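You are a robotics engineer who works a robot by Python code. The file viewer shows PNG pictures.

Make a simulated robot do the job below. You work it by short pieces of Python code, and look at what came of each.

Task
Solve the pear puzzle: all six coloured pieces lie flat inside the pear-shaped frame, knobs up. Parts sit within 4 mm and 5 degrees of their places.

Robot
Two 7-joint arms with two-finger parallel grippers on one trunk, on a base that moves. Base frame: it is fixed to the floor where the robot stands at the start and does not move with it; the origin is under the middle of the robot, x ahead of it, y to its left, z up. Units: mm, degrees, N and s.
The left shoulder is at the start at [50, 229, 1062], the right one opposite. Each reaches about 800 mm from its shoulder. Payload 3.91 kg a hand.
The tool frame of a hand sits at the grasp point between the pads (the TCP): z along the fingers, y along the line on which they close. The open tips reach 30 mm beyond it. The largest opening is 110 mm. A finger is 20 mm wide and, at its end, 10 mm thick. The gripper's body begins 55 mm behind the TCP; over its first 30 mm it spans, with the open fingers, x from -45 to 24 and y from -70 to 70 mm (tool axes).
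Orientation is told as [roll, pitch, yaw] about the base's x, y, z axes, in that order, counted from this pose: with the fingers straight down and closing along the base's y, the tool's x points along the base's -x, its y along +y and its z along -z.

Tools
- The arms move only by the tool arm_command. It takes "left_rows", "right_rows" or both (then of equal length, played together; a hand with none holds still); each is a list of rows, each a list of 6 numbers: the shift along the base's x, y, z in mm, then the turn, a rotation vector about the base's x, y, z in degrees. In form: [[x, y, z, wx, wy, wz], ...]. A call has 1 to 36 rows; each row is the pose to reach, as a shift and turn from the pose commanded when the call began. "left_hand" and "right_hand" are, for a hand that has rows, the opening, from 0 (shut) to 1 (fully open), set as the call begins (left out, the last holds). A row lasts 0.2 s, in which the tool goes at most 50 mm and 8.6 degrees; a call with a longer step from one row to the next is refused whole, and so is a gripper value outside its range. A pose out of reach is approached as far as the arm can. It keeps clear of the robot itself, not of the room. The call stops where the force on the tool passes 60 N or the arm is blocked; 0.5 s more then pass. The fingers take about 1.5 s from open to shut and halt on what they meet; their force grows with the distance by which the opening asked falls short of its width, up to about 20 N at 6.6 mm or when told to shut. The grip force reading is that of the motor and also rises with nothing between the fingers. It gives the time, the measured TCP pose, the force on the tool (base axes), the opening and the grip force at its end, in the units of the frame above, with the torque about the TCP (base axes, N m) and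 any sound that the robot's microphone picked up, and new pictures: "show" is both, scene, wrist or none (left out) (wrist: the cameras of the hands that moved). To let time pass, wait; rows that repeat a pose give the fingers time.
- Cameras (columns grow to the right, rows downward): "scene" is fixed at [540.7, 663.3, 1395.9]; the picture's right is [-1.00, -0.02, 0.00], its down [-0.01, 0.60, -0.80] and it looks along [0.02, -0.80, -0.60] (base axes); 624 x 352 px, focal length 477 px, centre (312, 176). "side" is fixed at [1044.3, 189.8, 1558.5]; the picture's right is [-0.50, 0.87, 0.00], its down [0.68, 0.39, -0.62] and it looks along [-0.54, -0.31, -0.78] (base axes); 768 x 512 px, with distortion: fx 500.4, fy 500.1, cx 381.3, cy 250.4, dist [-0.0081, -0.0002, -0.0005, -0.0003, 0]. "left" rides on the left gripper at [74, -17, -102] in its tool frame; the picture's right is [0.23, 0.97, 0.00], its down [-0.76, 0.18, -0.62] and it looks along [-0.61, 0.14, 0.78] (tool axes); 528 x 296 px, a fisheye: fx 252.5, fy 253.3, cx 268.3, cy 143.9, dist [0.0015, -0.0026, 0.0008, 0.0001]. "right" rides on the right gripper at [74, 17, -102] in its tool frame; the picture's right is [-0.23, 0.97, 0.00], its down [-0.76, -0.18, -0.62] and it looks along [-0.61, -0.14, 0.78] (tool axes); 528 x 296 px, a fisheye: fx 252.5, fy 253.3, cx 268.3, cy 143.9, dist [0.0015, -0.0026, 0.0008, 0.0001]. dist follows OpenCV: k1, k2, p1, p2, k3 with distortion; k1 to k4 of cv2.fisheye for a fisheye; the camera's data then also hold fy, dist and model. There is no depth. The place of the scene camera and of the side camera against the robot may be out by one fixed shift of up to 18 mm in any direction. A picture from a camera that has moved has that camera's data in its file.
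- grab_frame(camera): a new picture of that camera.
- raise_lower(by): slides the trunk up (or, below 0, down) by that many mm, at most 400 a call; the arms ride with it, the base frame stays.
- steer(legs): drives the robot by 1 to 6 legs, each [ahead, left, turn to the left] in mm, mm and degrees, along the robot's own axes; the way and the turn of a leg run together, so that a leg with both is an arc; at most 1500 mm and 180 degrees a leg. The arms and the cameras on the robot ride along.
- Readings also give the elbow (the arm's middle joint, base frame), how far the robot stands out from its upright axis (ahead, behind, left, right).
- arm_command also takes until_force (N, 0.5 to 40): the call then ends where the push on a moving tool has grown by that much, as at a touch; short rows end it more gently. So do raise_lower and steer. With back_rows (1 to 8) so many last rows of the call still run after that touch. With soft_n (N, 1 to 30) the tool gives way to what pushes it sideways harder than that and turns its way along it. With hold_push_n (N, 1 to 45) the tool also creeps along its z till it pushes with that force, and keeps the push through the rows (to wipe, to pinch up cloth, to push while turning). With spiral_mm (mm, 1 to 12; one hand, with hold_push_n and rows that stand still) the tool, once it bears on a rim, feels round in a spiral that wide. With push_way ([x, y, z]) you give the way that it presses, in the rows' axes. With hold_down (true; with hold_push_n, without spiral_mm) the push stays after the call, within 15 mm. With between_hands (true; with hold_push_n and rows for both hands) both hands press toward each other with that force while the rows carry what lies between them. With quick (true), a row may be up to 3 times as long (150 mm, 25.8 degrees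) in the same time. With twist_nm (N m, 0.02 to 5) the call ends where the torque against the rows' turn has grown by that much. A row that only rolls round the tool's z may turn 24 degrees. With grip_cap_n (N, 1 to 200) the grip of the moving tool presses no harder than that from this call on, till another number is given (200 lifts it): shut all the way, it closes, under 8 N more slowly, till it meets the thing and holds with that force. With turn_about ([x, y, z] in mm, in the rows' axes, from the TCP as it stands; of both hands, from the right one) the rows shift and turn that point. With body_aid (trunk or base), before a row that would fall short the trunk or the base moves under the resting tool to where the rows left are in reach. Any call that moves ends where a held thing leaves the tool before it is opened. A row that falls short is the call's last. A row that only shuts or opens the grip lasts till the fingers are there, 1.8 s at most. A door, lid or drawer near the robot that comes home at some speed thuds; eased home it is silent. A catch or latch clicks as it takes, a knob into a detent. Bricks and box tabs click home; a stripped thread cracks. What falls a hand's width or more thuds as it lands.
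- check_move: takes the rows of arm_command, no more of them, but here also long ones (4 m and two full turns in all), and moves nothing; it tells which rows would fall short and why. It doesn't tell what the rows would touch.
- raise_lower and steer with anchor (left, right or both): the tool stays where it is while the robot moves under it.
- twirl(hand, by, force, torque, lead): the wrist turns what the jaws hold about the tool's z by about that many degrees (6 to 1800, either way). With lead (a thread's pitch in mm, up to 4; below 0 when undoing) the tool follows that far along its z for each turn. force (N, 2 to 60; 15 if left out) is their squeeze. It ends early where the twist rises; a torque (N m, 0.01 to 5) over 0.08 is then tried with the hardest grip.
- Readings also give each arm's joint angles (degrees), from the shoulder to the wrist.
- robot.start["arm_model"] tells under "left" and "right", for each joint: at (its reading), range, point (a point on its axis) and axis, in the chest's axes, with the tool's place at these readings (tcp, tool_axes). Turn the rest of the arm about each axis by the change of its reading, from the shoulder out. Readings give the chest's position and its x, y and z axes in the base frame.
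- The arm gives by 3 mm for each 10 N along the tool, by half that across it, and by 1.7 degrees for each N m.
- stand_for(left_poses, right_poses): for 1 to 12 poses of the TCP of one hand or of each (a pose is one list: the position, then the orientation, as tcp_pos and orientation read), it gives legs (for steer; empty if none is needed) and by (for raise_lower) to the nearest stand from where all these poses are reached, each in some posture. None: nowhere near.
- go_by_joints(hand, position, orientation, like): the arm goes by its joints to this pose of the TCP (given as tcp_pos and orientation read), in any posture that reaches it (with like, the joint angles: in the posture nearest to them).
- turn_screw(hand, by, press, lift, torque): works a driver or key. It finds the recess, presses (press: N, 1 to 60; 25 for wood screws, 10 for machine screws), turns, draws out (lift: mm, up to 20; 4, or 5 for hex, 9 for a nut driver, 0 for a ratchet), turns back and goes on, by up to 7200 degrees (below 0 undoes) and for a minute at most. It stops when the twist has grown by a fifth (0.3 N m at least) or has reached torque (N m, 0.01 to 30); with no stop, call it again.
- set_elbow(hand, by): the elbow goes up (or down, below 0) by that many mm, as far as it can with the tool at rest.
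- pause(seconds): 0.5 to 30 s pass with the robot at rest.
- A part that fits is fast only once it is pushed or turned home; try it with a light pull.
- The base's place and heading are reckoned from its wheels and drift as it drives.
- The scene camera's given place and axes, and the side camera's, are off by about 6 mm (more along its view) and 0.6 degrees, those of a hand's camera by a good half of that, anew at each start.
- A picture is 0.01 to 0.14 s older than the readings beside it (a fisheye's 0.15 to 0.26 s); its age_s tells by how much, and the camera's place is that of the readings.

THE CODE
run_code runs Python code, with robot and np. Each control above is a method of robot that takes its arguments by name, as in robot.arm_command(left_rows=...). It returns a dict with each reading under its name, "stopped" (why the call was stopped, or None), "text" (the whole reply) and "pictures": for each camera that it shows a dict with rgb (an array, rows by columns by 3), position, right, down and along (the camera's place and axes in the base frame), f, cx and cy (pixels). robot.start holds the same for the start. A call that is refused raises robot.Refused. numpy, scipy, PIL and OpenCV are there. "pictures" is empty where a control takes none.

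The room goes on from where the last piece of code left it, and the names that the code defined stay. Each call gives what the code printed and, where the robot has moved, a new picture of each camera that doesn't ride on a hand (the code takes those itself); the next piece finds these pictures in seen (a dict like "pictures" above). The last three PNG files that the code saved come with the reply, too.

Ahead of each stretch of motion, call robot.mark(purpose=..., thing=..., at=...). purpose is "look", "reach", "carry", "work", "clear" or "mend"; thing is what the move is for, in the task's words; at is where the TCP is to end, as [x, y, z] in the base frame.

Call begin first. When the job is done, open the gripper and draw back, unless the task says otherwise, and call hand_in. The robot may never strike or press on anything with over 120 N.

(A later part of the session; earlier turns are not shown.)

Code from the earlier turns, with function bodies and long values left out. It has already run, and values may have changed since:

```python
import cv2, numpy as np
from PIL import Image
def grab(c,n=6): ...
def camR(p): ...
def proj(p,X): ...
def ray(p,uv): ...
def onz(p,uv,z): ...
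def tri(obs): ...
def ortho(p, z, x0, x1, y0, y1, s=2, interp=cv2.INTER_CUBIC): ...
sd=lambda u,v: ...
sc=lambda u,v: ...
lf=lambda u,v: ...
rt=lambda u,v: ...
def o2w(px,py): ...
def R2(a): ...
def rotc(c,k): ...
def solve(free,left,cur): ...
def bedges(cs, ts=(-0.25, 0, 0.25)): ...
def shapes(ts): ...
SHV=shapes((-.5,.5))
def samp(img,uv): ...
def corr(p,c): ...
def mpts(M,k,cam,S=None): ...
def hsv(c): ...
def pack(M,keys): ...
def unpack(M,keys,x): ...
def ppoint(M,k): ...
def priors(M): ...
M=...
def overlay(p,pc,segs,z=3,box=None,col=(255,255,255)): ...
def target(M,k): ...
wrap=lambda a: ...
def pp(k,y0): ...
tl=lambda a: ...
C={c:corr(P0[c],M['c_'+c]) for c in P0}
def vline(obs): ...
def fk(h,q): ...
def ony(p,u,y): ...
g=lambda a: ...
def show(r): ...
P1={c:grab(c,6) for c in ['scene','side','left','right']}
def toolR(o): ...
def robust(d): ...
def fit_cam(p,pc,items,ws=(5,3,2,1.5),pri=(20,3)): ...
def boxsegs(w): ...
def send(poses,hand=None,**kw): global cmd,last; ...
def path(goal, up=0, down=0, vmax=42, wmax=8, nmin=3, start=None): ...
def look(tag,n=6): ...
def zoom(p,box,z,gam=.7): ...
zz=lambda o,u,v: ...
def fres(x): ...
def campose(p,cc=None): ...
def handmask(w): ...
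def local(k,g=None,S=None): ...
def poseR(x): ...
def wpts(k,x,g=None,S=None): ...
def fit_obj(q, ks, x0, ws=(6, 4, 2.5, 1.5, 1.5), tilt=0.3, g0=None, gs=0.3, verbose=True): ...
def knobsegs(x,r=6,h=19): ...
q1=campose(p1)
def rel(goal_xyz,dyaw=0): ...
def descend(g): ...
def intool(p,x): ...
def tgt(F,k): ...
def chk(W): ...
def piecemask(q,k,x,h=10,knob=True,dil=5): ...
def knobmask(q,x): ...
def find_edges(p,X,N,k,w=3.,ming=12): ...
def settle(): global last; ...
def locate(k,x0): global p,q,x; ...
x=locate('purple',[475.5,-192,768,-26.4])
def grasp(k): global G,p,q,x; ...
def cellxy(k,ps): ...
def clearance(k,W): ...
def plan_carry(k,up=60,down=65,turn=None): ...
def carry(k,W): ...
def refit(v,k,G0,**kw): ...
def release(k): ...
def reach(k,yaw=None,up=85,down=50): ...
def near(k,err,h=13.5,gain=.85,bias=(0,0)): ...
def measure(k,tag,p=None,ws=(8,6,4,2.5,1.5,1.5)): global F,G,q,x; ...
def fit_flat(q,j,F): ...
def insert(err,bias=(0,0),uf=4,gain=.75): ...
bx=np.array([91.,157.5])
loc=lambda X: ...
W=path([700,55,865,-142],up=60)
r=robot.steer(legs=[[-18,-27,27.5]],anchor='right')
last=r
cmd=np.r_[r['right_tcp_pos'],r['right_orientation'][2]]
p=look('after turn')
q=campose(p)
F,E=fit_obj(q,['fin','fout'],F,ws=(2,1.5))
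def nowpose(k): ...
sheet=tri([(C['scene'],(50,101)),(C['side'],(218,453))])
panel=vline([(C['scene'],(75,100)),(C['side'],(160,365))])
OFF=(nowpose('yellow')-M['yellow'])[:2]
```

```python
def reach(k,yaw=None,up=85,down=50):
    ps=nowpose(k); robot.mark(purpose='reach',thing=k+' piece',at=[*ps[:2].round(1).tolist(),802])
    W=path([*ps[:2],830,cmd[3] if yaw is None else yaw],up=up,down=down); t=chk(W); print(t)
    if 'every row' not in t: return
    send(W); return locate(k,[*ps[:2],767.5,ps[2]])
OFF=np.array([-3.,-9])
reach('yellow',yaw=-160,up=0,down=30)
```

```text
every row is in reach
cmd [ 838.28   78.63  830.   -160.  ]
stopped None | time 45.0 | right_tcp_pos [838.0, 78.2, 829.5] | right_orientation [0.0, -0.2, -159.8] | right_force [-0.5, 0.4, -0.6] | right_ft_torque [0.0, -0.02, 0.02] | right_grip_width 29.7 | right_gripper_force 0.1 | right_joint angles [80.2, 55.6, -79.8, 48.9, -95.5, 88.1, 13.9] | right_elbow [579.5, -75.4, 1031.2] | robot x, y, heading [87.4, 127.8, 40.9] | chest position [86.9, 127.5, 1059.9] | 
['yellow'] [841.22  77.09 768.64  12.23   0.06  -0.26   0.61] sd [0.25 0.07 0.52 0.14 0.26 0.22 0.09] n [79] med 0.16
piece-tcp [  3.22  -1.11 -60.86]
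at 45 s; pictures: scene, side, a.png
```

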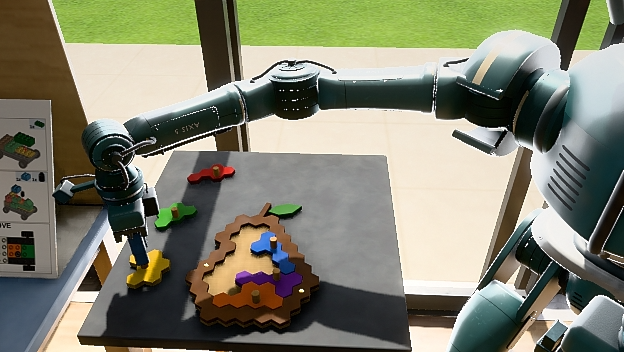

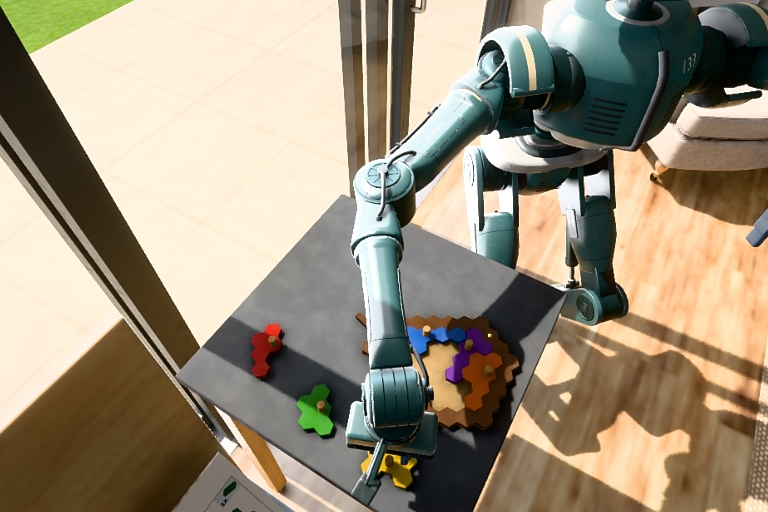

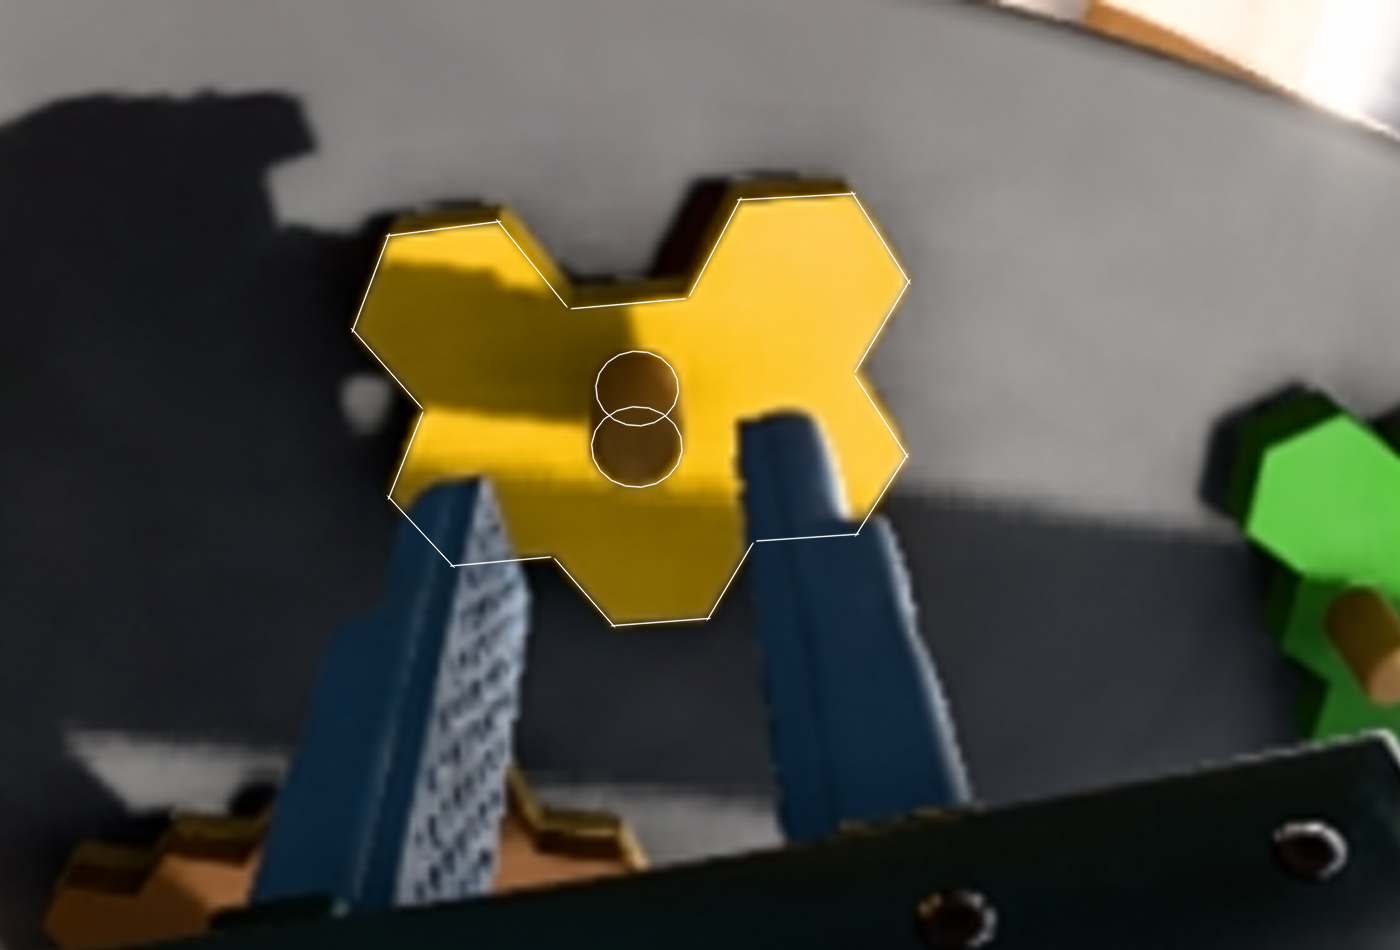

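```python
x[0]-=.7
grasp('yellow')
W=plan_carry('yellow',up=55,down=50,turn=166)
if 10<last['right_grip_width']<14 and min(clearance('yellow',W).values())>4 and 'every row' in chk(W): err=carry('yellow',W)
```

```text
cmd [ 840.81   77.52  804.14 -160.  ]
stopped None | time 46.3 | right_tcp_pos [842.6, 77.8, 802.9] | right_orientation [0.0, -0.1, -159.8] | right_force [-0.6, -0.6, -0.5] | right_ft_torque [-0.01, 0.0, 0.02] | right_grip_width 29.7 | right_gripper_force 0.1 | right_joint angles [77.6, 53.8, -79.9, 45.4, -95.2, 85.1, 12.0] | right_elbow [580.3, -64.5, 1022.7] | robot x, y, heading [87.4, 127.8, 40.9] | chest position [86.9, 127.6, 1059.9] | 
cmd [ 840.81   77.52  804.14 -160.  ]
stopped None | time 47.1 | right_tcp_pos [842.6, 77.8, 802.8] | right_orientation [0.0, -0.1, -159.8] | right_force [-0.2, -0.2, 0.6] | right_ft_torque [-0.02, 0.0, -0.03] | right_grip_width 12.1 | right_gripper_force 19.7 | right_joint angles [77.6, 53.8, -79.9, 45.3, -95.2, 85.1, 12.0] | right_elbow [576.6, -66.1, 1018.2] | robot x, y, heading [87.4, 127.8, 40.9] | chest position [86.9, 127.6, 1059.9] | 
['yellow'] [840.67  76.94 769.48  11.92  -0.    -0.18   0.76] sd [0.25 0.07 0.38 0.14 0.22 0.23 0.08] n [68] med 0.12
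in tool [ -2.05   0.14  33.32 171.72]
23 [687.95 104.31 822.73   5.82] {'frame': 5.0, 'orange': 5.0, 'purple': 5.0} every row is in reach
cmd [687.95 104.31 822.73   5.82]
stopped None | time 52.1 | right_tcp_pos [688.5, 102.4, 820.5] | right_orientation [-0.4, -0.2, 5.8] | right_force [0.9, 0.0, -0.8] | right_ft_torque [0.01, -0.01, -0.01] | right_grip_width 12.1 | right_gripper_force 20.2 | right_joint angles [75.5, 73.0, -81.4, 97.8, -95.3, 85.5, -120.0] | right_elbow [546.8, -160.6, 1035.7] | robot x, y, heading [87.4, 127.8, 40.9] | chest position [87.0, 127.6, 1060.4] | 
['yellow'] [691.34 102.4  786.13 177.71  -0.15   0.05   0.59] sd [0.24 0.07 0.39 0.14 0.23 0.23 0.08] n [71] med 0.17
 in tool [ -2.7   -0.04  34.49 171.91] was [ -2.05   0.14  33.32 171.72]
['fin', 'fout'] [649.2   81.6  772.71  -2.09   0.16   0.32   0.15   0.08] sd [0.06 0.12 0.11 0.04 0.07 0.08 0.05 0.07] n [70, 167] med 0.09
 target-piece [  0.72   1.9  -13.59   0.2 ]
   orange off [-0.33 -0.16  0.26  0.62] 54
   purple off [ 0.34  1.12 -0.51  0.67] 35
   blue off [ 0.25 -0.38 -0.42  0.73] 55
at 53 s; pictures: scene, side, a.png
```

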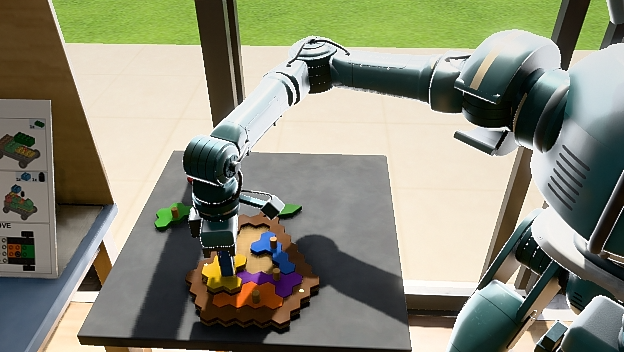

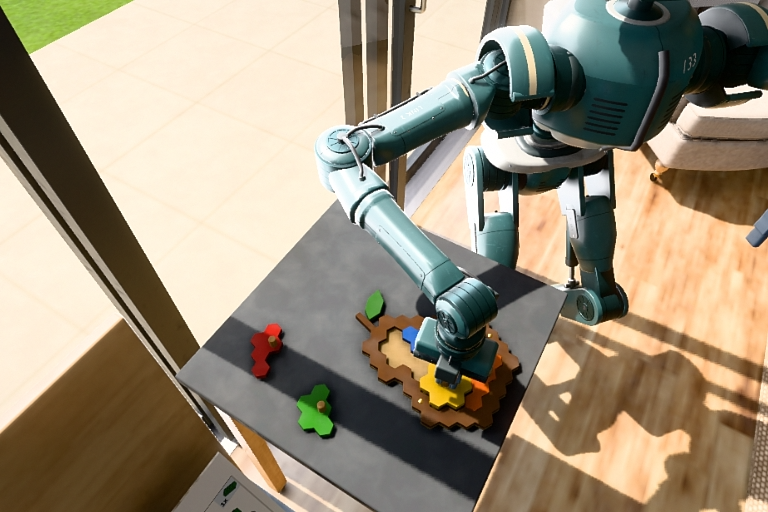

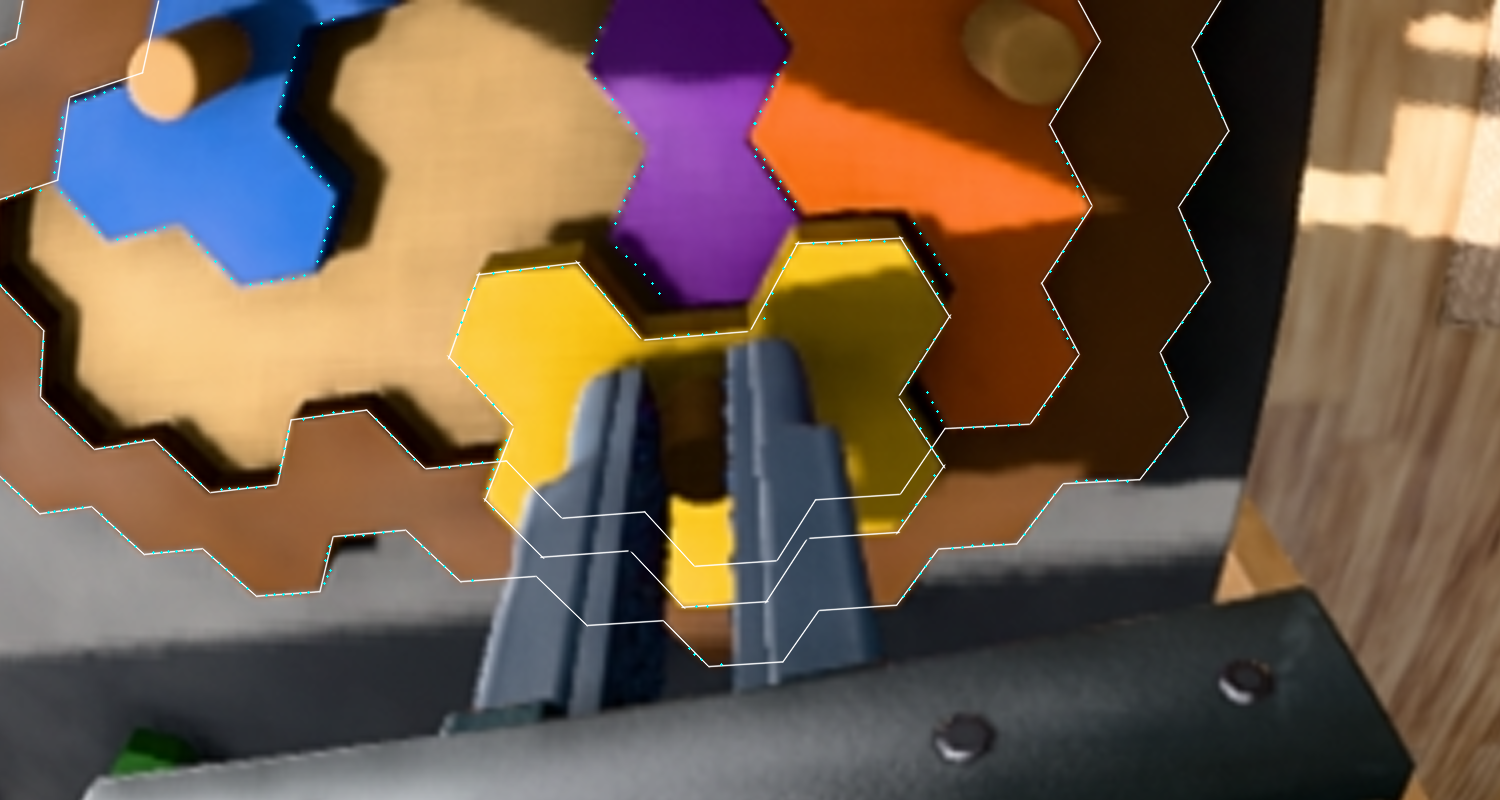

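```python
G=np.array([-2.55,0.05,34.2,171.8])
send([cmd+[.6,1.3,-.8,.1]]); settle()
err=measure('yellow','yellow rim',ws=(4,2.5,1.5))
if np.hypot(*err[:2])<1.1:
    r=insert(err); err=measure('yellow','yellow in',ws=(4,2.5,1.5))
```

```text
cmd [688.55 105.61 821.93   5.92]
stopped None | time 53.1 | right_tcp_pos [688.4, 102.7, 820.9] | right_orientation [-0.3, -0.2, 5.5] | right_force [-0.2, 0.4, -0.8] | right_ft_torque [0.05, -0.01, 0.0] | right_grip_width 12.1 | right_gripper_force 19.8 | right_joint angles [75.6, 72.6, -81.4, 97.6, -95.3, 85.6, -119.7] | right_elbow [547.2, -161.8, 1034.5] | robot x, y, heading [87.4, 127.8, 40.9] | chest position [87.0, 127.7, 1060.4] | 
['yellow'] [691.26 102.74 786.52 177.39  -0.1    0.03   0.61] sd [0.23 0.07 0.37 0.14 0.23 0.22 0.08] n [73] med 0.16
 in tool [ -2.73  -0.05  34.49 171.89] was [ -2.55   0.05  34.2  171.8 ]
['fin', 'fout'] [648.83  80.1  773.02  -2.36   0.24   0.31   0.16   0.11] sd [0.06 0.12 0.11 0.04 0.07 0.08 0.05 0.07] n [71, 166] med 0.09
 target-piece [  0.54  -0.14 -13.64   0.25]
   orange off [-0.36 -0.21  0.44  0.66] 46
   purple off [ 0.45  1.2  -0.62  0.64] 29
   blue off [ 0.25 -0.41 -0.33  0.73] 58
cmd [689.6 104.9 815.6   6.2]
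stopped stopped in row 7 (right hand): the force on the tool changed by as much as was asked; the commanded pose now lies on the row's line, as far along as the tool got | time 55.5 | right_tcp_pos [689.6, 104.9, 815.6] | right_orientation [-0.2, -0.1, 6.2] | right_force [-0.6, 0.0, 0.6] | right_ft_torque [0.02, 0.04, 0.04] | right_grip_width 12.1 | right_gripper_force 19.9 | right_joint angles [75.0, 72.4, -81.4, 97.2, -95.5, 85.0, -120.4] | right_elbow [547.4, -158.9, 1035.1] | robot x, y, heading [87.4, 127.9, 40.9] | chest position [86.9, 127.6, 1060.3] | 
['yellow'] [692.53 105.1  780.87 177.82   0.01   0.08   0.53] sd [0.25 0.07 0.41 0.14 0.24 0.26 0.09] n [71] med 0.17
 in tool [ -2.87   0.    34.73 171.62] was [ -2.55   0.05  34.2  171.8 ]
['fin', 'fout'] [649.11  81.82 772.31  -2.14   0.39   0.43   0.16   0.08] sd [0.06 0.12 0.11 0.04 0.07 0.08 0.05 0.07] n [71, 162] med 0.1
 target-piece [-0.55 -0.61 -8.73  0.05]
   orange off [-0.36 -0.13  0.4   0.67] 45
   purple off [ 0.4   1.3  -0.63  0.63] 29
   blue off [ 0.24 -0.32 -0.41  0.74] 54
at 55 s; pictures: scene, side, a.png
```

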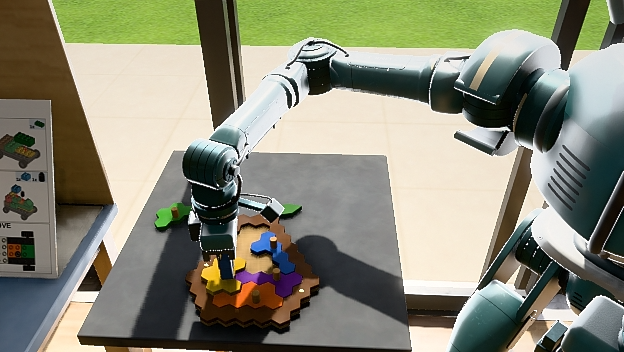

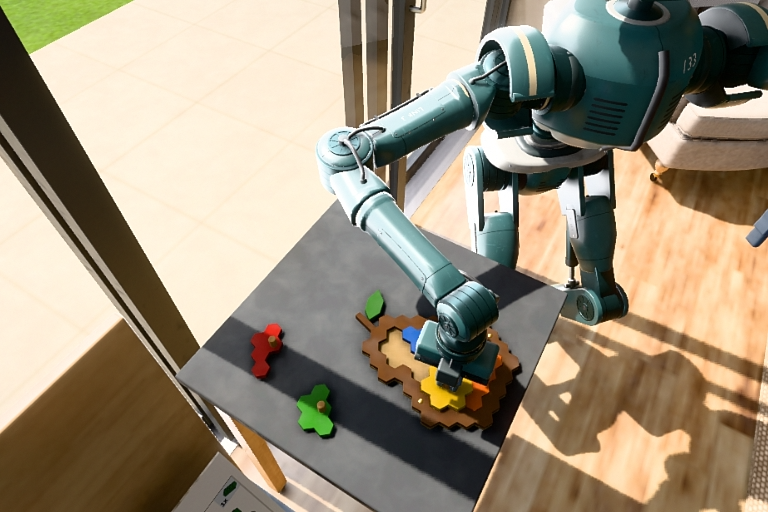

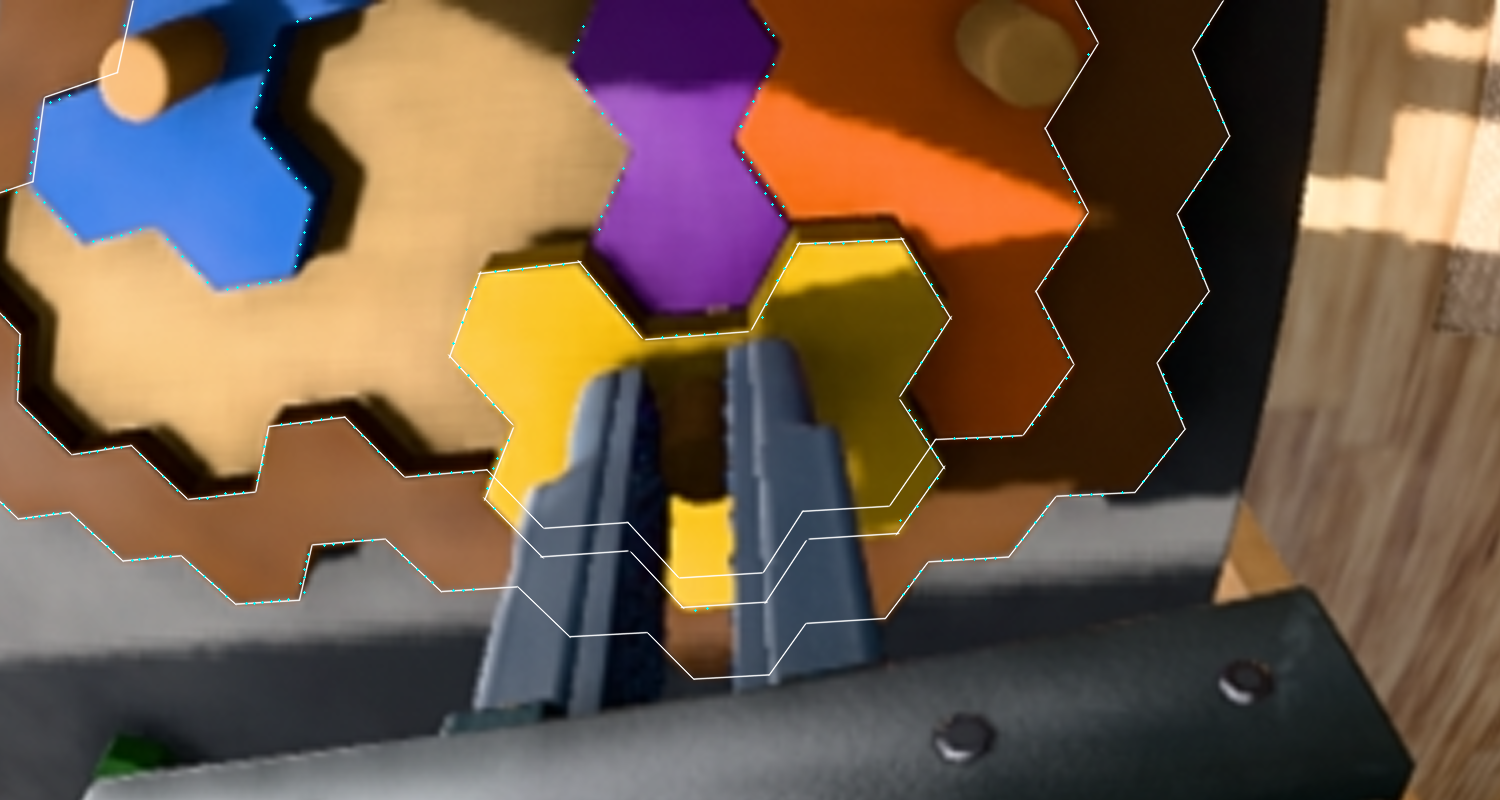

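```python
g_=cmd+[-.8,-.65,0,0]
r=send([g_+[0,0,z,0] for z in(0,-.7,-2.5,-5,-7,-8.5,-10)],until_force=4)
err=measure('yellow','yellow in2',ws=(4,2.5,1.5))
```

```text
cmd [689.7 104.6 808.4   6.1]
stopped stopped in row 7 (right hand): the force on the tool changed by as much as was asked; the commanded pose now lies on the row's line, as far along as the tool got | time 57.6 | right_tcp_pos [689.7, 104.6, 808.4] | right_orientation [-0.3, -0.3, 6.1] | right_force [-0.6, 0.4, 0.4] | right_ft_torque [0.01, -0.04, 0.04] | right_grip_width 12.1 | right_gripper_force 20.6 | right_joint angles [74.2, 72.3, -81.6, 97.1, -95.9, 84.0, -120.3] | right_elbow [549.0, -157.8, 1031.5] | robot x, y, heading [87.4, 127.8, 40.9] | chest position [86.9, 127.6, 1060.3] | 
['yellow'] [693.04 104.46 773.28 177.69   0.06  -0.1    0.54] sd [0.22 0.06 0.36 0.13 0.22 0.22 0.08] n [72] med 0.14
 in tool [ -3.12  -0.31  35.14 171.59] was [ -2.55   0.05  34.2  171.8 ]
['fin', 'fout'] [650.04  81.57 772.03  -2.26   0.22   0.22   0.17   0.09] sd [0.06 0.12 0.1  0.04 0.07 0.08 0.05 0.07] n [71, 165] med 0.08
 target-piece [-0.07 -0.31 -1.32  0.05]
   orange off [-0.37 -0.23  0.42  0.64] 44
   purple off [ 0.02  0.78 -0.69  0.66] 28
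   blue off [ 0.24 -0.39 -0.42  0.74] 59
at 58 s; pictures: scene, side, a.png
```

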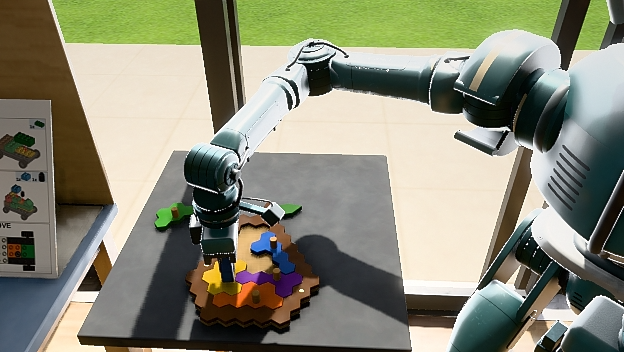

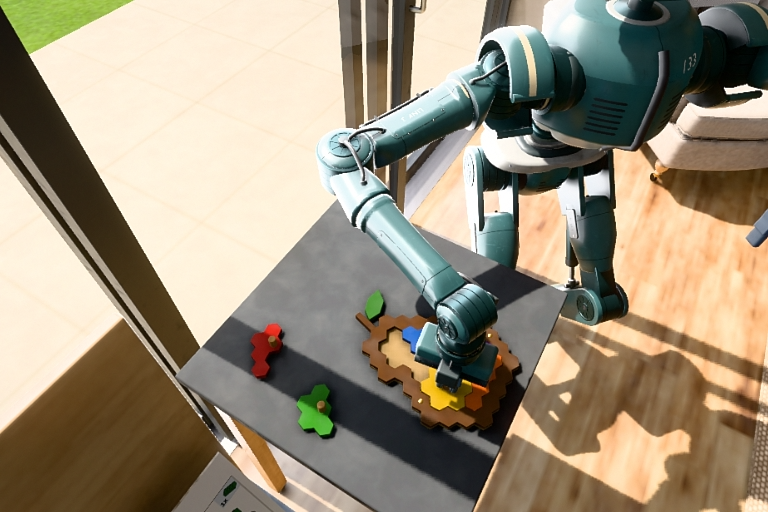

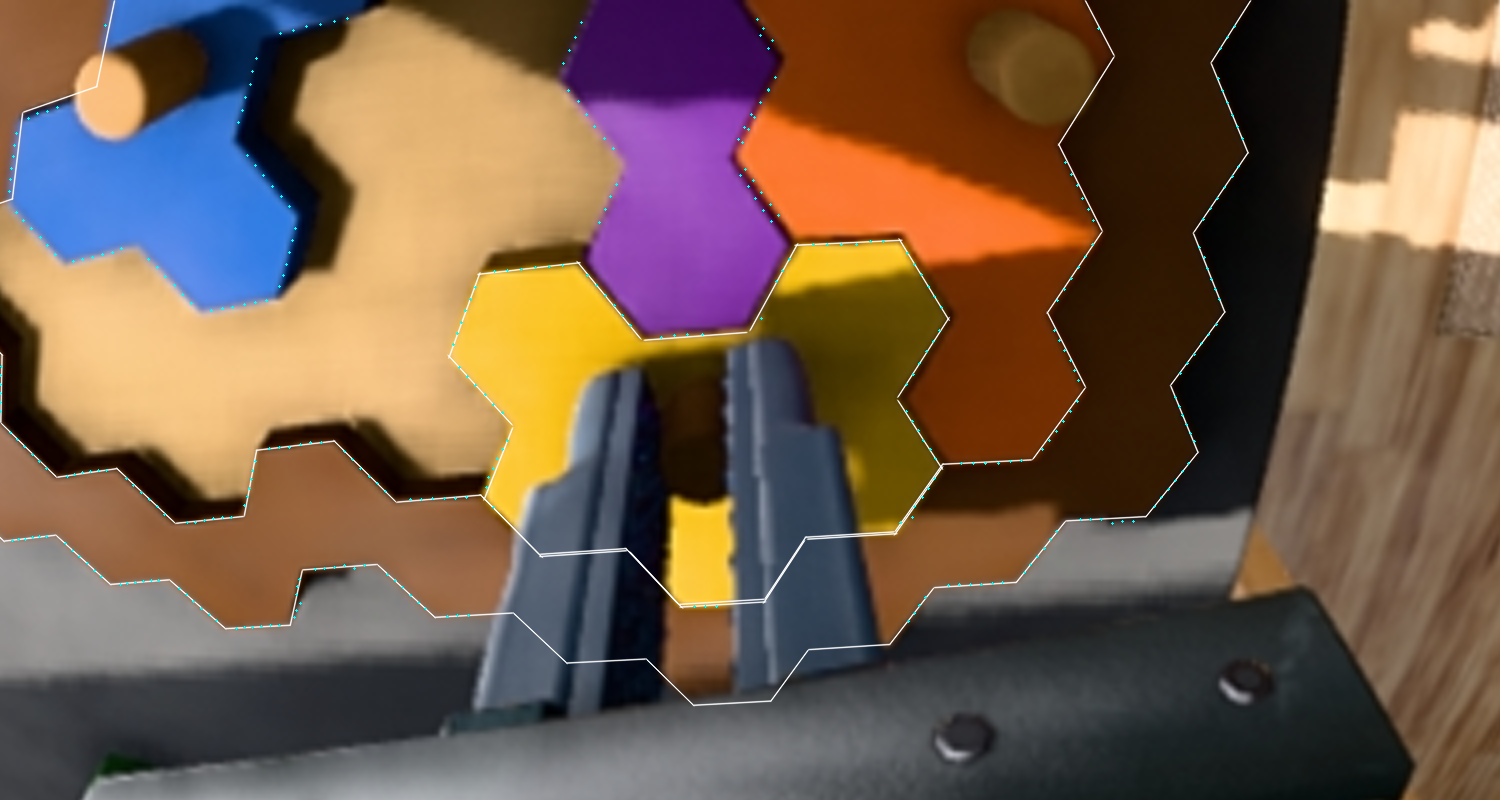

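```python
release('yellow'); reach('green',yaw=-38,up=75,down=40)
```

```text
cmd [689.7 104.6 808.4   6.1]
stopped None | time 58.2 | right_tcp_pos [688.2, 103.1, 809.0] | right_orientation [-0.3, -0.3, 6.1] | right_force [0.6, 0.3, 0.1] | right_ft_torque [-0.01, -0.01, -0.01] | right_grip_width 29.7 | right_gripper_force 0.1 | right_joint angles [74.1, 72.4, -81.6, 97.2, -95.9, 84.0, -120.3] | right_elbow [549.0, -157.8, 1031.5] | robot x, y, heading [87.4, 127.8, 40.9] | chest position [86.9, 127.6, 1060.4] | 
every row is in reach
cmd [819.78 -54.64 830.   -38.  ]
stopped None | time 60.4 | right_tcp_pos [818.3, -55.7, 830.7] | right_orientation [-0.5, -0.1, -38.2] | right_force [-0.6, 0.8, 0.4] | right_ft_torque [0.01, 0.0, -0.01] | right_grip_width 29.7 | right_gripper_force 0.1 | right_joint angles [74.5, 74.7, -76.3, 60.6, -93.1, 87.4, -115.4] | right_elbow [544.8, -169.5, 1038.2] | robot x, y, heading [87.4, 127.8, 40.9] | chest position [87.0, 127.6, 1060.4] | 
['green'] [819.07 -55.63 766.51 -21.47   0.1    0.09   0.71] sd [0.23 0.28 0.65 0.17 0.27 0.27 0.12] n [64] med 0.13
piece-tcp [  0.77   0.07 -64.19]
at 60 s; pictures: scene, side, a.png
```

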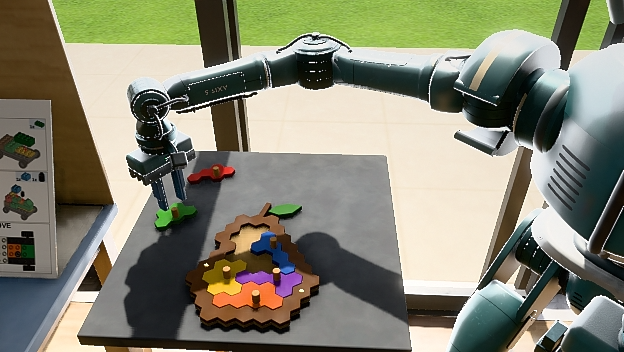

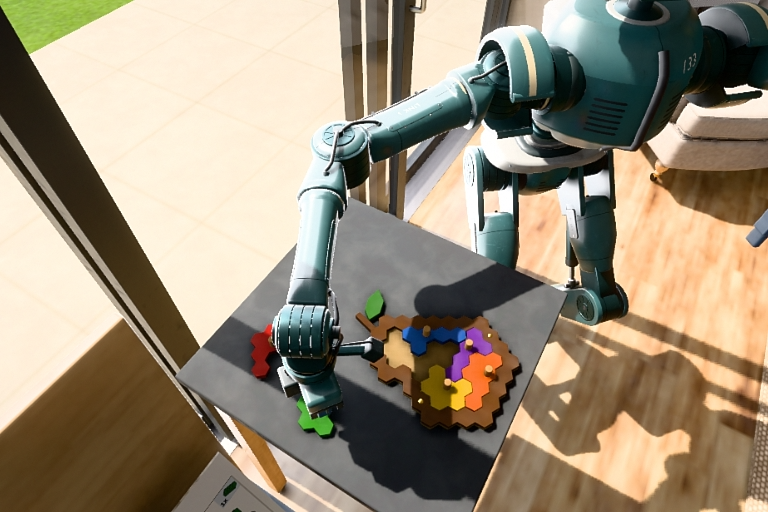

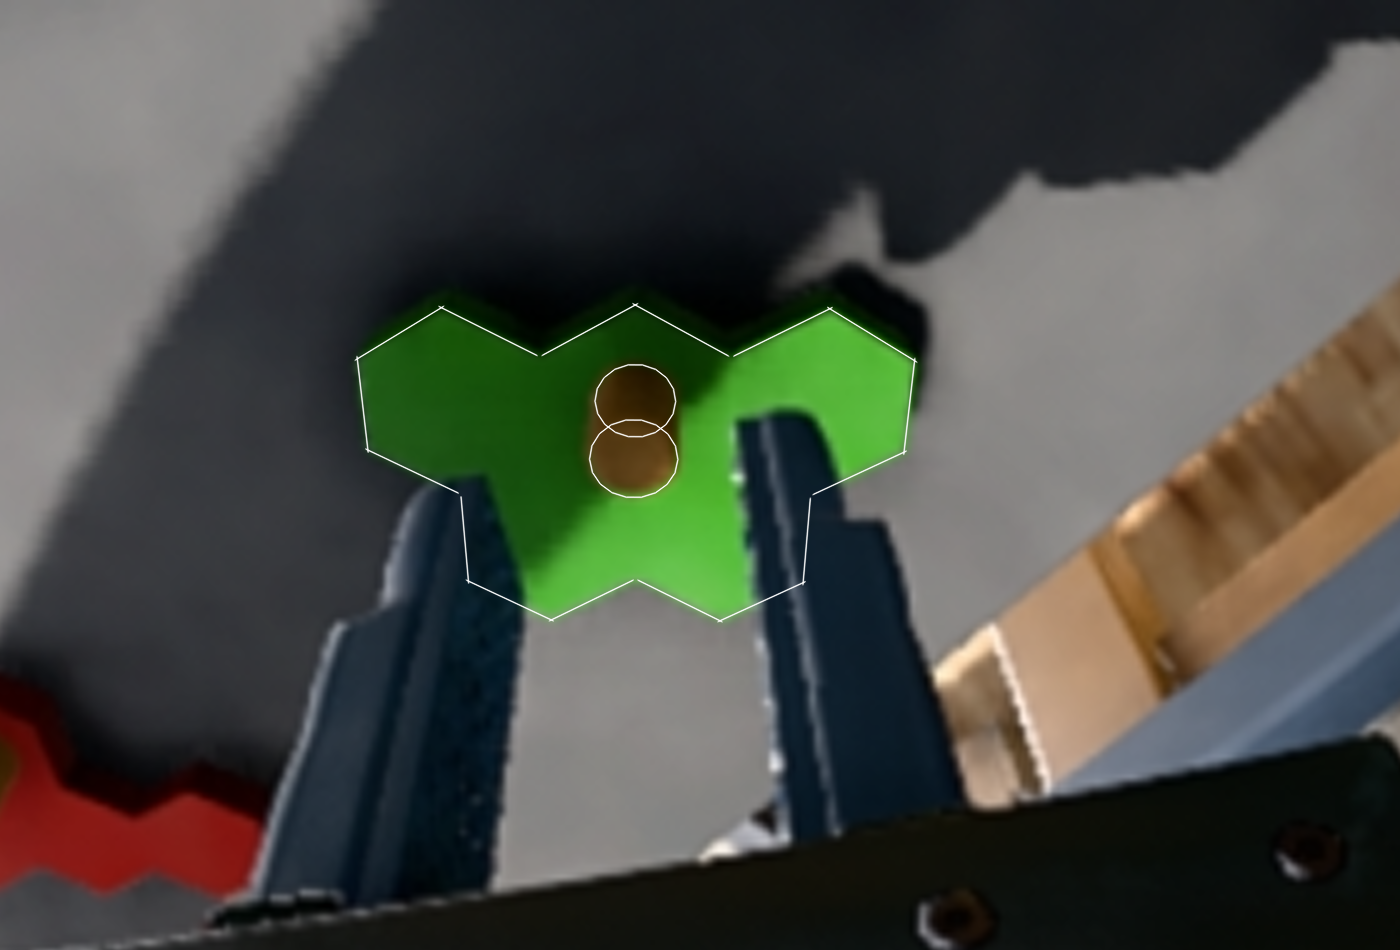

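```python
x[2]+=.7; x[0]-=.6; x[1]-=.3
grasp('green')
F[0]-=.7;F[1]-=.5
W=plan_carry('green',up=60,down=55)
if 10<last['right_grip_width']<14 and min(clearance('green',W).values())>4 and 'every row' in chk(W): err=carry('green',W)
```

```text
cmd [819.95 -54.87 801.51 -38.  ]
stopped None | time 61.7 | right_tcp_pos [818.7, -55.5, 804.1] | right_orientation [-0.5, -0.2, -38.2] | right_force [0.1, 0.1, -0.9] | right_ft_torque [0.02, 0.0, 0.01] | right_grip_width 29.7 | right_gripper_force 0.0 | right_joint angles [71.1, 73.9, -77.1, 59.5, -92.2, 83.3, -115.7] | right_elbow [544.5, -165.5, 1029.9] | robot x, y, heading [87.4, 127.8, 40.9] | chest position [86.9, 127.6, 1060.4] | 
cmd [819.95 -54.87 801.51 -38.  ]
stopped None | time 62.4 | right_tcp_pos [818.7, -55.6, 804.0] | right_orientation [-0.5, -0.2, -38.2] | right_force [0.8, 0.0, 1.0] | right_ft_torque [0.01, 0.01, 0.03] | right_grip_width 11.8 | right_gripper_force 19.7 | right_joint angles [71.1, 73.9, -77.1, 59.5, -92.2, 83.3, -115.7] | right_elbow [544.5, -165.5, 1029.9] | robot x, y, heading [87.4, 127.8, 40.9] | chest position [86.9, 127.6, 1060.4] | 
['green'] [819.24 -56.34 769.16 -21.47  -0.07   0.15   0.73] sd [0.2  0.27 0.53 0.2  0.28 0.28 0.12] n [48] med 0.12
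in tool [-0.76  0.05 34.85 16.73]
8 [659.73   8.03 823.88 -18.79] {'frame': 5.0, 'blue': 5.0} every row is in reach
cmd [659.73   8.03 823.88 -18.79]
stopped None | time 64.5 | right_tcp_pos [659.6, 6.6, 824.3] | right_orientation [-0.3, 0.0, -18.8] | right_force [0.2, -0.2, -0.4] | right_ft_torque [0.0, -0.01, -0.03] | right_grip_width 11.7 | right_gripper_force 20.3 | right_joint angles [67.9, 91.0, -76.8, 108.8, -92.5, 81.7, -102.2] | right_elbow [488.6, -237.5, 1060.5] | robot x, y, heading [87.4, 127.8, 40.9] | chest position [87.0, 127.6, 1060.4] | 
['green'] [661.05   5.18 789.83  -2.23  -0.08   0.08   0.71] sd [0.29 0.23 0.6  0.22 0.29 0.29 0.14] n [45] med 0.1
 in tool [-0.84 -0.04 34.97 16.57] was [-0.76  0.05 34.85 16.73]
['fin', 'fout'] [650.16  80.53 772.37  -2.14   0.34   0.07   0.13   0.04] sd [0.09 0.13 0.19 0.06 0.08 0.12 0.07 0.07] n [15, 154] med 0.12
 target-piece [  0.39   2.14 -17.91   0.09]
   orange off [-0.23 -0.04  0.32  0.67] 54
   purple off [ 0.44 -0.08  0.49  0.58] 33
   blue off [ 0.1  -0.57 -0.14  0.63] 62
   yellow off [-0.27  0.62 -0.12  0.66] 107
at 65 s; pictures: scene, side, a.png
```

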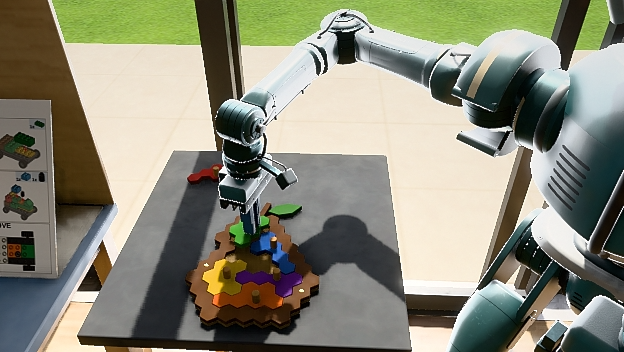

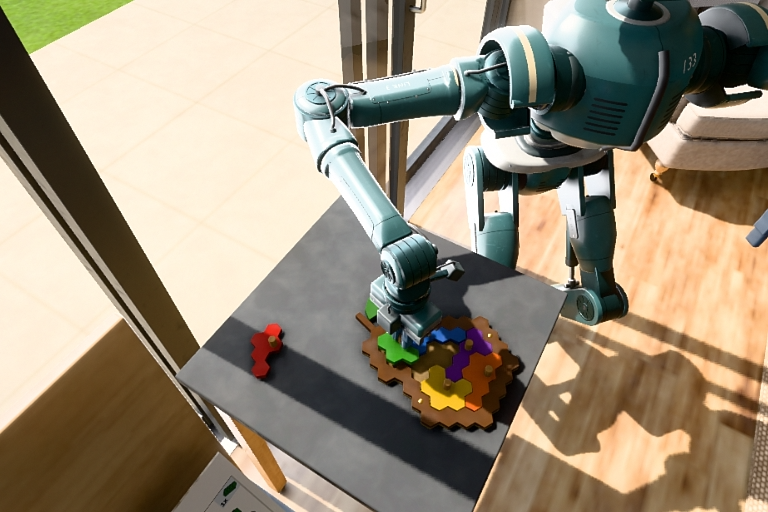

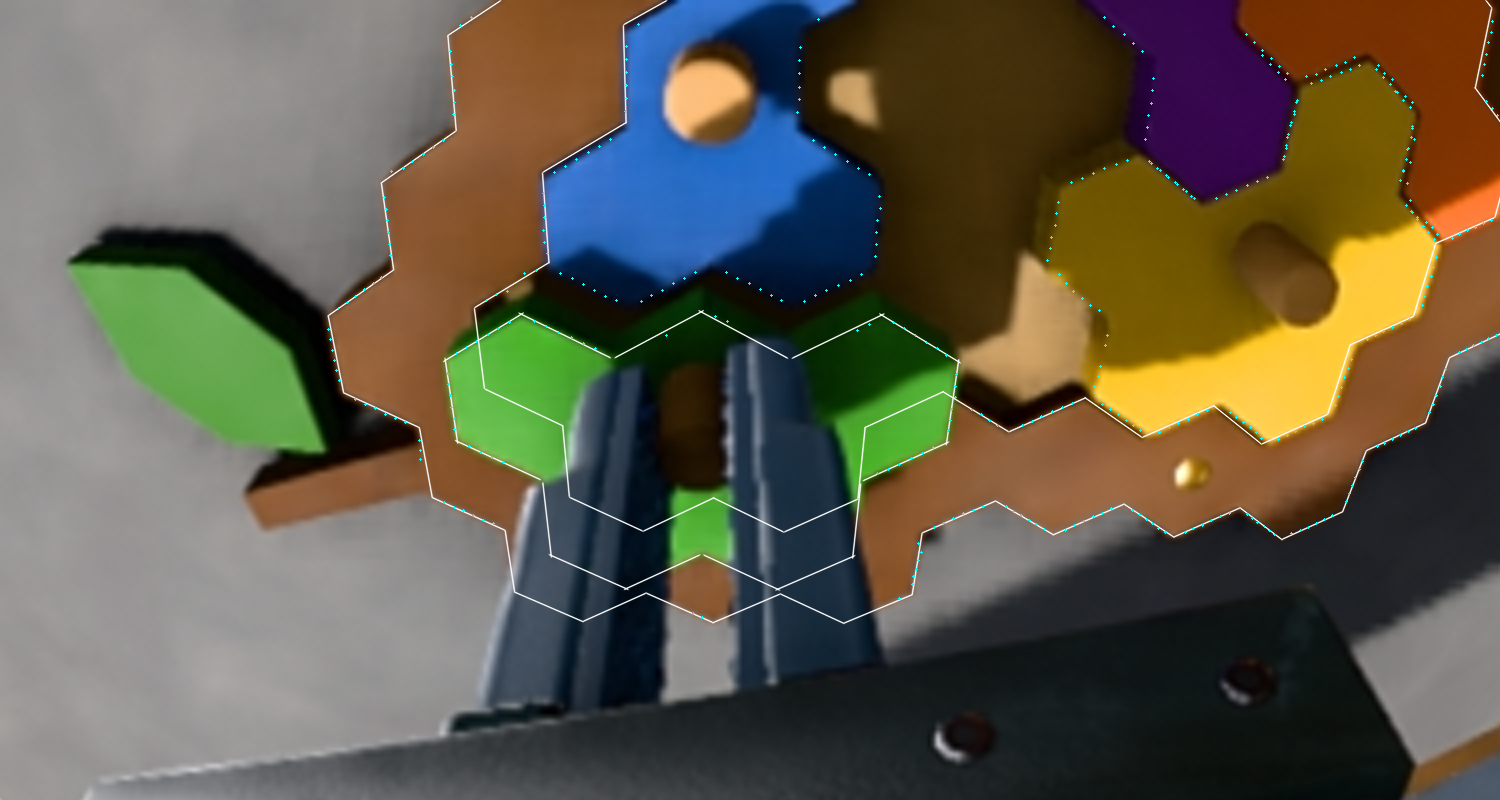

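```python
err=near('green',err,h=13,gain=.7)
if np.hypot(*err[:2])<1.3:
    r=insert(err,gain=.7); err=measure('green','green in',ws=(4,2.5,1.5))
```

```text
cmd [660.     9.52 818.96 -18.72]
stopped None | time 65.7 | right_tcp_pos [659.7, 7.5, 818.5] | right_orientation [-0.2, 0.0, -18.8] | right_force [0.5, 0.4, -0.5] | right_ft_torque [0.0, 0.01, 0.02] | right_grip_width 11.7 | right_gripper_force 19.9 | right_joint angles [67.4, 90.7, -77.2, 108.8, -93.0, 80.8, -101.7] | right_elbow [493.3, -234.9, 1060.9] | robot x, y, heading [87.4, 127.8, 40.9] | chest position [87.0, 127.7, 1060.4] | 
['green'] [659.9    7.04 783.99  -2.21  -0.08   0.11   0.75] sd [0.27 0.21 0.54 0.2  0.28 0.29 0.12] n [47] med 0.1
 in tool [-0.65  0.07 34.61 16.59] was [-0.76  0.05 34.85 16.73]
['fin', 'fout'] [649.69  80.2  772.07  -2.14   0.34   0.07   0.15   0.06] sd [0.09 0.12 0.17 0.06 0.07 0.11 0.08 0.07] n [10, 159] med 0.12
 target-piece [  1.06  -0.06 -12.37   0.06]
   orange off [-0.2  -0.02  0.18  0.65] 55
   purple off [ 0.52 -0.11  0.59  0.6 ] 34
   blue off [ 0.22 -0.62 -0.3   0.63] 43
   yellow off [-0.27  0.55 -0.05  0.64] 107
cmd [659.6   8.1 809.6 -18.9]
stopped stopped in row 8 (right hand): the force on the tool changed by as much as was asked; the commanded pose now lies on the row's line, as far along as the tool got | time 68.3 | right_tcp_pos [659.6, 8.1, 809.6] | right_orientation [-0.2, 0.0, -18.9] | right_force [-0.5, -0.4, 0.0] | right_ft_torque [-0.02, -0.02, 0.0] | right_grip_width 11.7 | right_gripper_force 20.1 | right_joint angles [66.3, 90.2, -77.8, 108.3, -93.7, 79.3, -101.6] | right_elbow [497.3, -235.5, 1054.7] | robot x, y, heading [87.4, 127.8, 40.9] | chest position [86.9, 127.6, 1060.3] | 
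['green'] [660.53   7.63 774.29  -2.19   0.01   0.04   0.71] sd [0.31 0.24 0.64 0.22 0.29 0.29 0.15] n [46] med 0.09
 in tool [-1.03 -0.02 35.31 16.71] was [-0.76  0.05 34.85 16.73]
['fin', 'fout'] [649.58  80.25 773.15  -2.23   0.33   0.04   0.15   0.06] sd [0.09 0.11 0.16 0.05 0.07 0.11 0.07 0.07] n [11, 148] med 0.13
 target-piece [ 0.21 -0.61 -1.58 -0.04]
   orange off [-0.21 -0.01  0.16  0.64] 57
   purple off [0.44 0.21 0.11 0.55] 36
   blue off [-0.15 -0.11  0.12  0.63] 41
   yellow off [-0.29  0.49  0.01  0.64] 107
at 68 s; pictures: scene, side, a.png
```

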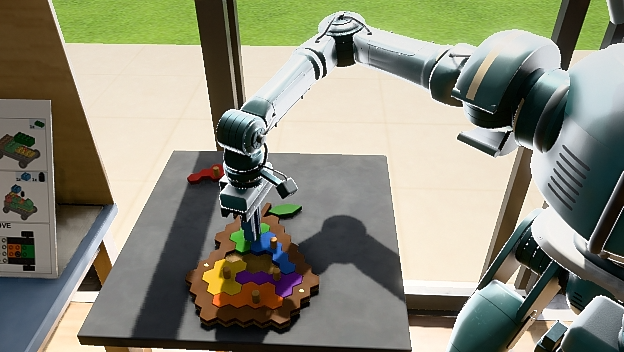

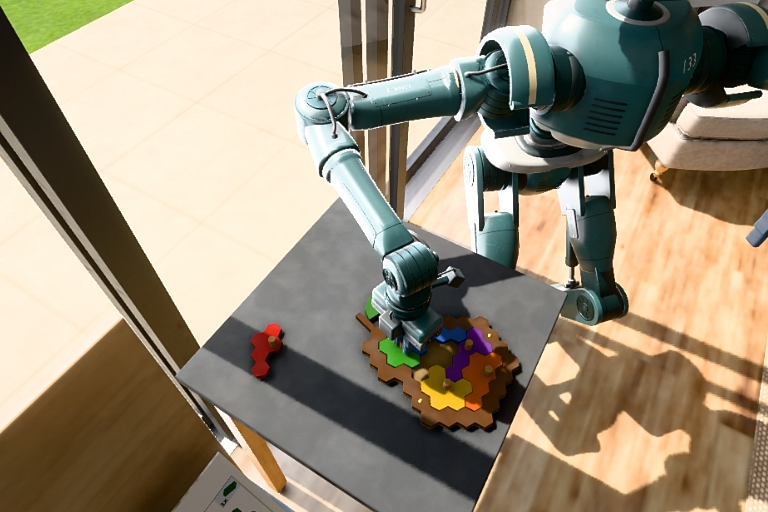

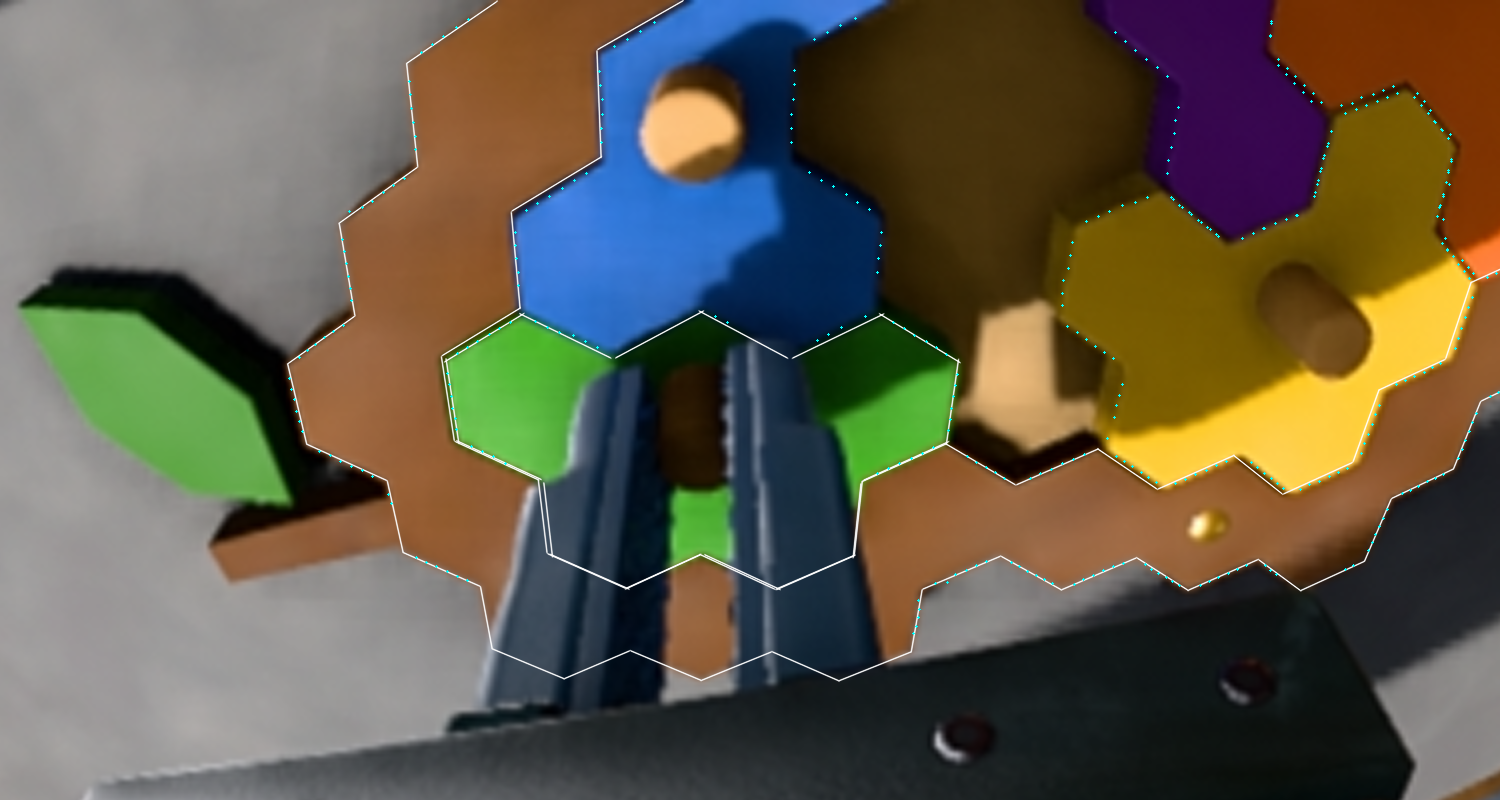

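```python
release('green'); reach('red',yaw=-42,up=75,down=40)
```

```text
cmd [659.6   8.1 809.6 -18.9]
stopped None | time 69.0 | right_tcp_pos [659.6, 8.2, 809.6] | right_orientation [-0.2, 0.0, -18.9] | right_force [0.1, 0.2, 0.8] | right_ft_torque [0.01, 0.0, -0.02] | right_grip_width 29.4 | right_gripper_force 0.1 | right_joint angles [66.3, 90.2, -77.8, 108.3, -93.7, 79.3, -101.5] | right_elbow [497.3, -235.5, 1054.7] | robot x, y, heading [87.4, 127.8, 40.9] | chest position [86.9, 127.6, 1060.4] | 
every row is in reach
cmd [ 763.02 -192.35  830.    -42.  ]
stopped None | time 71.1 | right_tcp_pos [763.4, -192.4, 829.3] | right_orientation [0.0, -0.2, -41.8] | right_force [0.5, -0.2, 0.7] | right_ft_torque [0.01, 0.01, 0.04] | right_grip_width 29.4 | right_gripper_force 0.1 | right_joint angles [63.4, 96.0, -75.4, 70.9, -83.6, 79.6, -122.4] | right_elbow [473.8, -253.3, 1070.7] | robot x, y, heading [87.4, 127.8, 40.9] | chest position [86.9, 127.6, 1060.4] | 
['red'] [ 763.34 -192.73  767.18  -20.7     0.06    0.12    0.74] sd [0.18 0.28 0.59 0.16 0.28 0.26 0.11] n [62] med 0.12
piece-tcp [ -0.06  -0.33 -62.12]
at 71 s; pictures: scene, side, a.png
```

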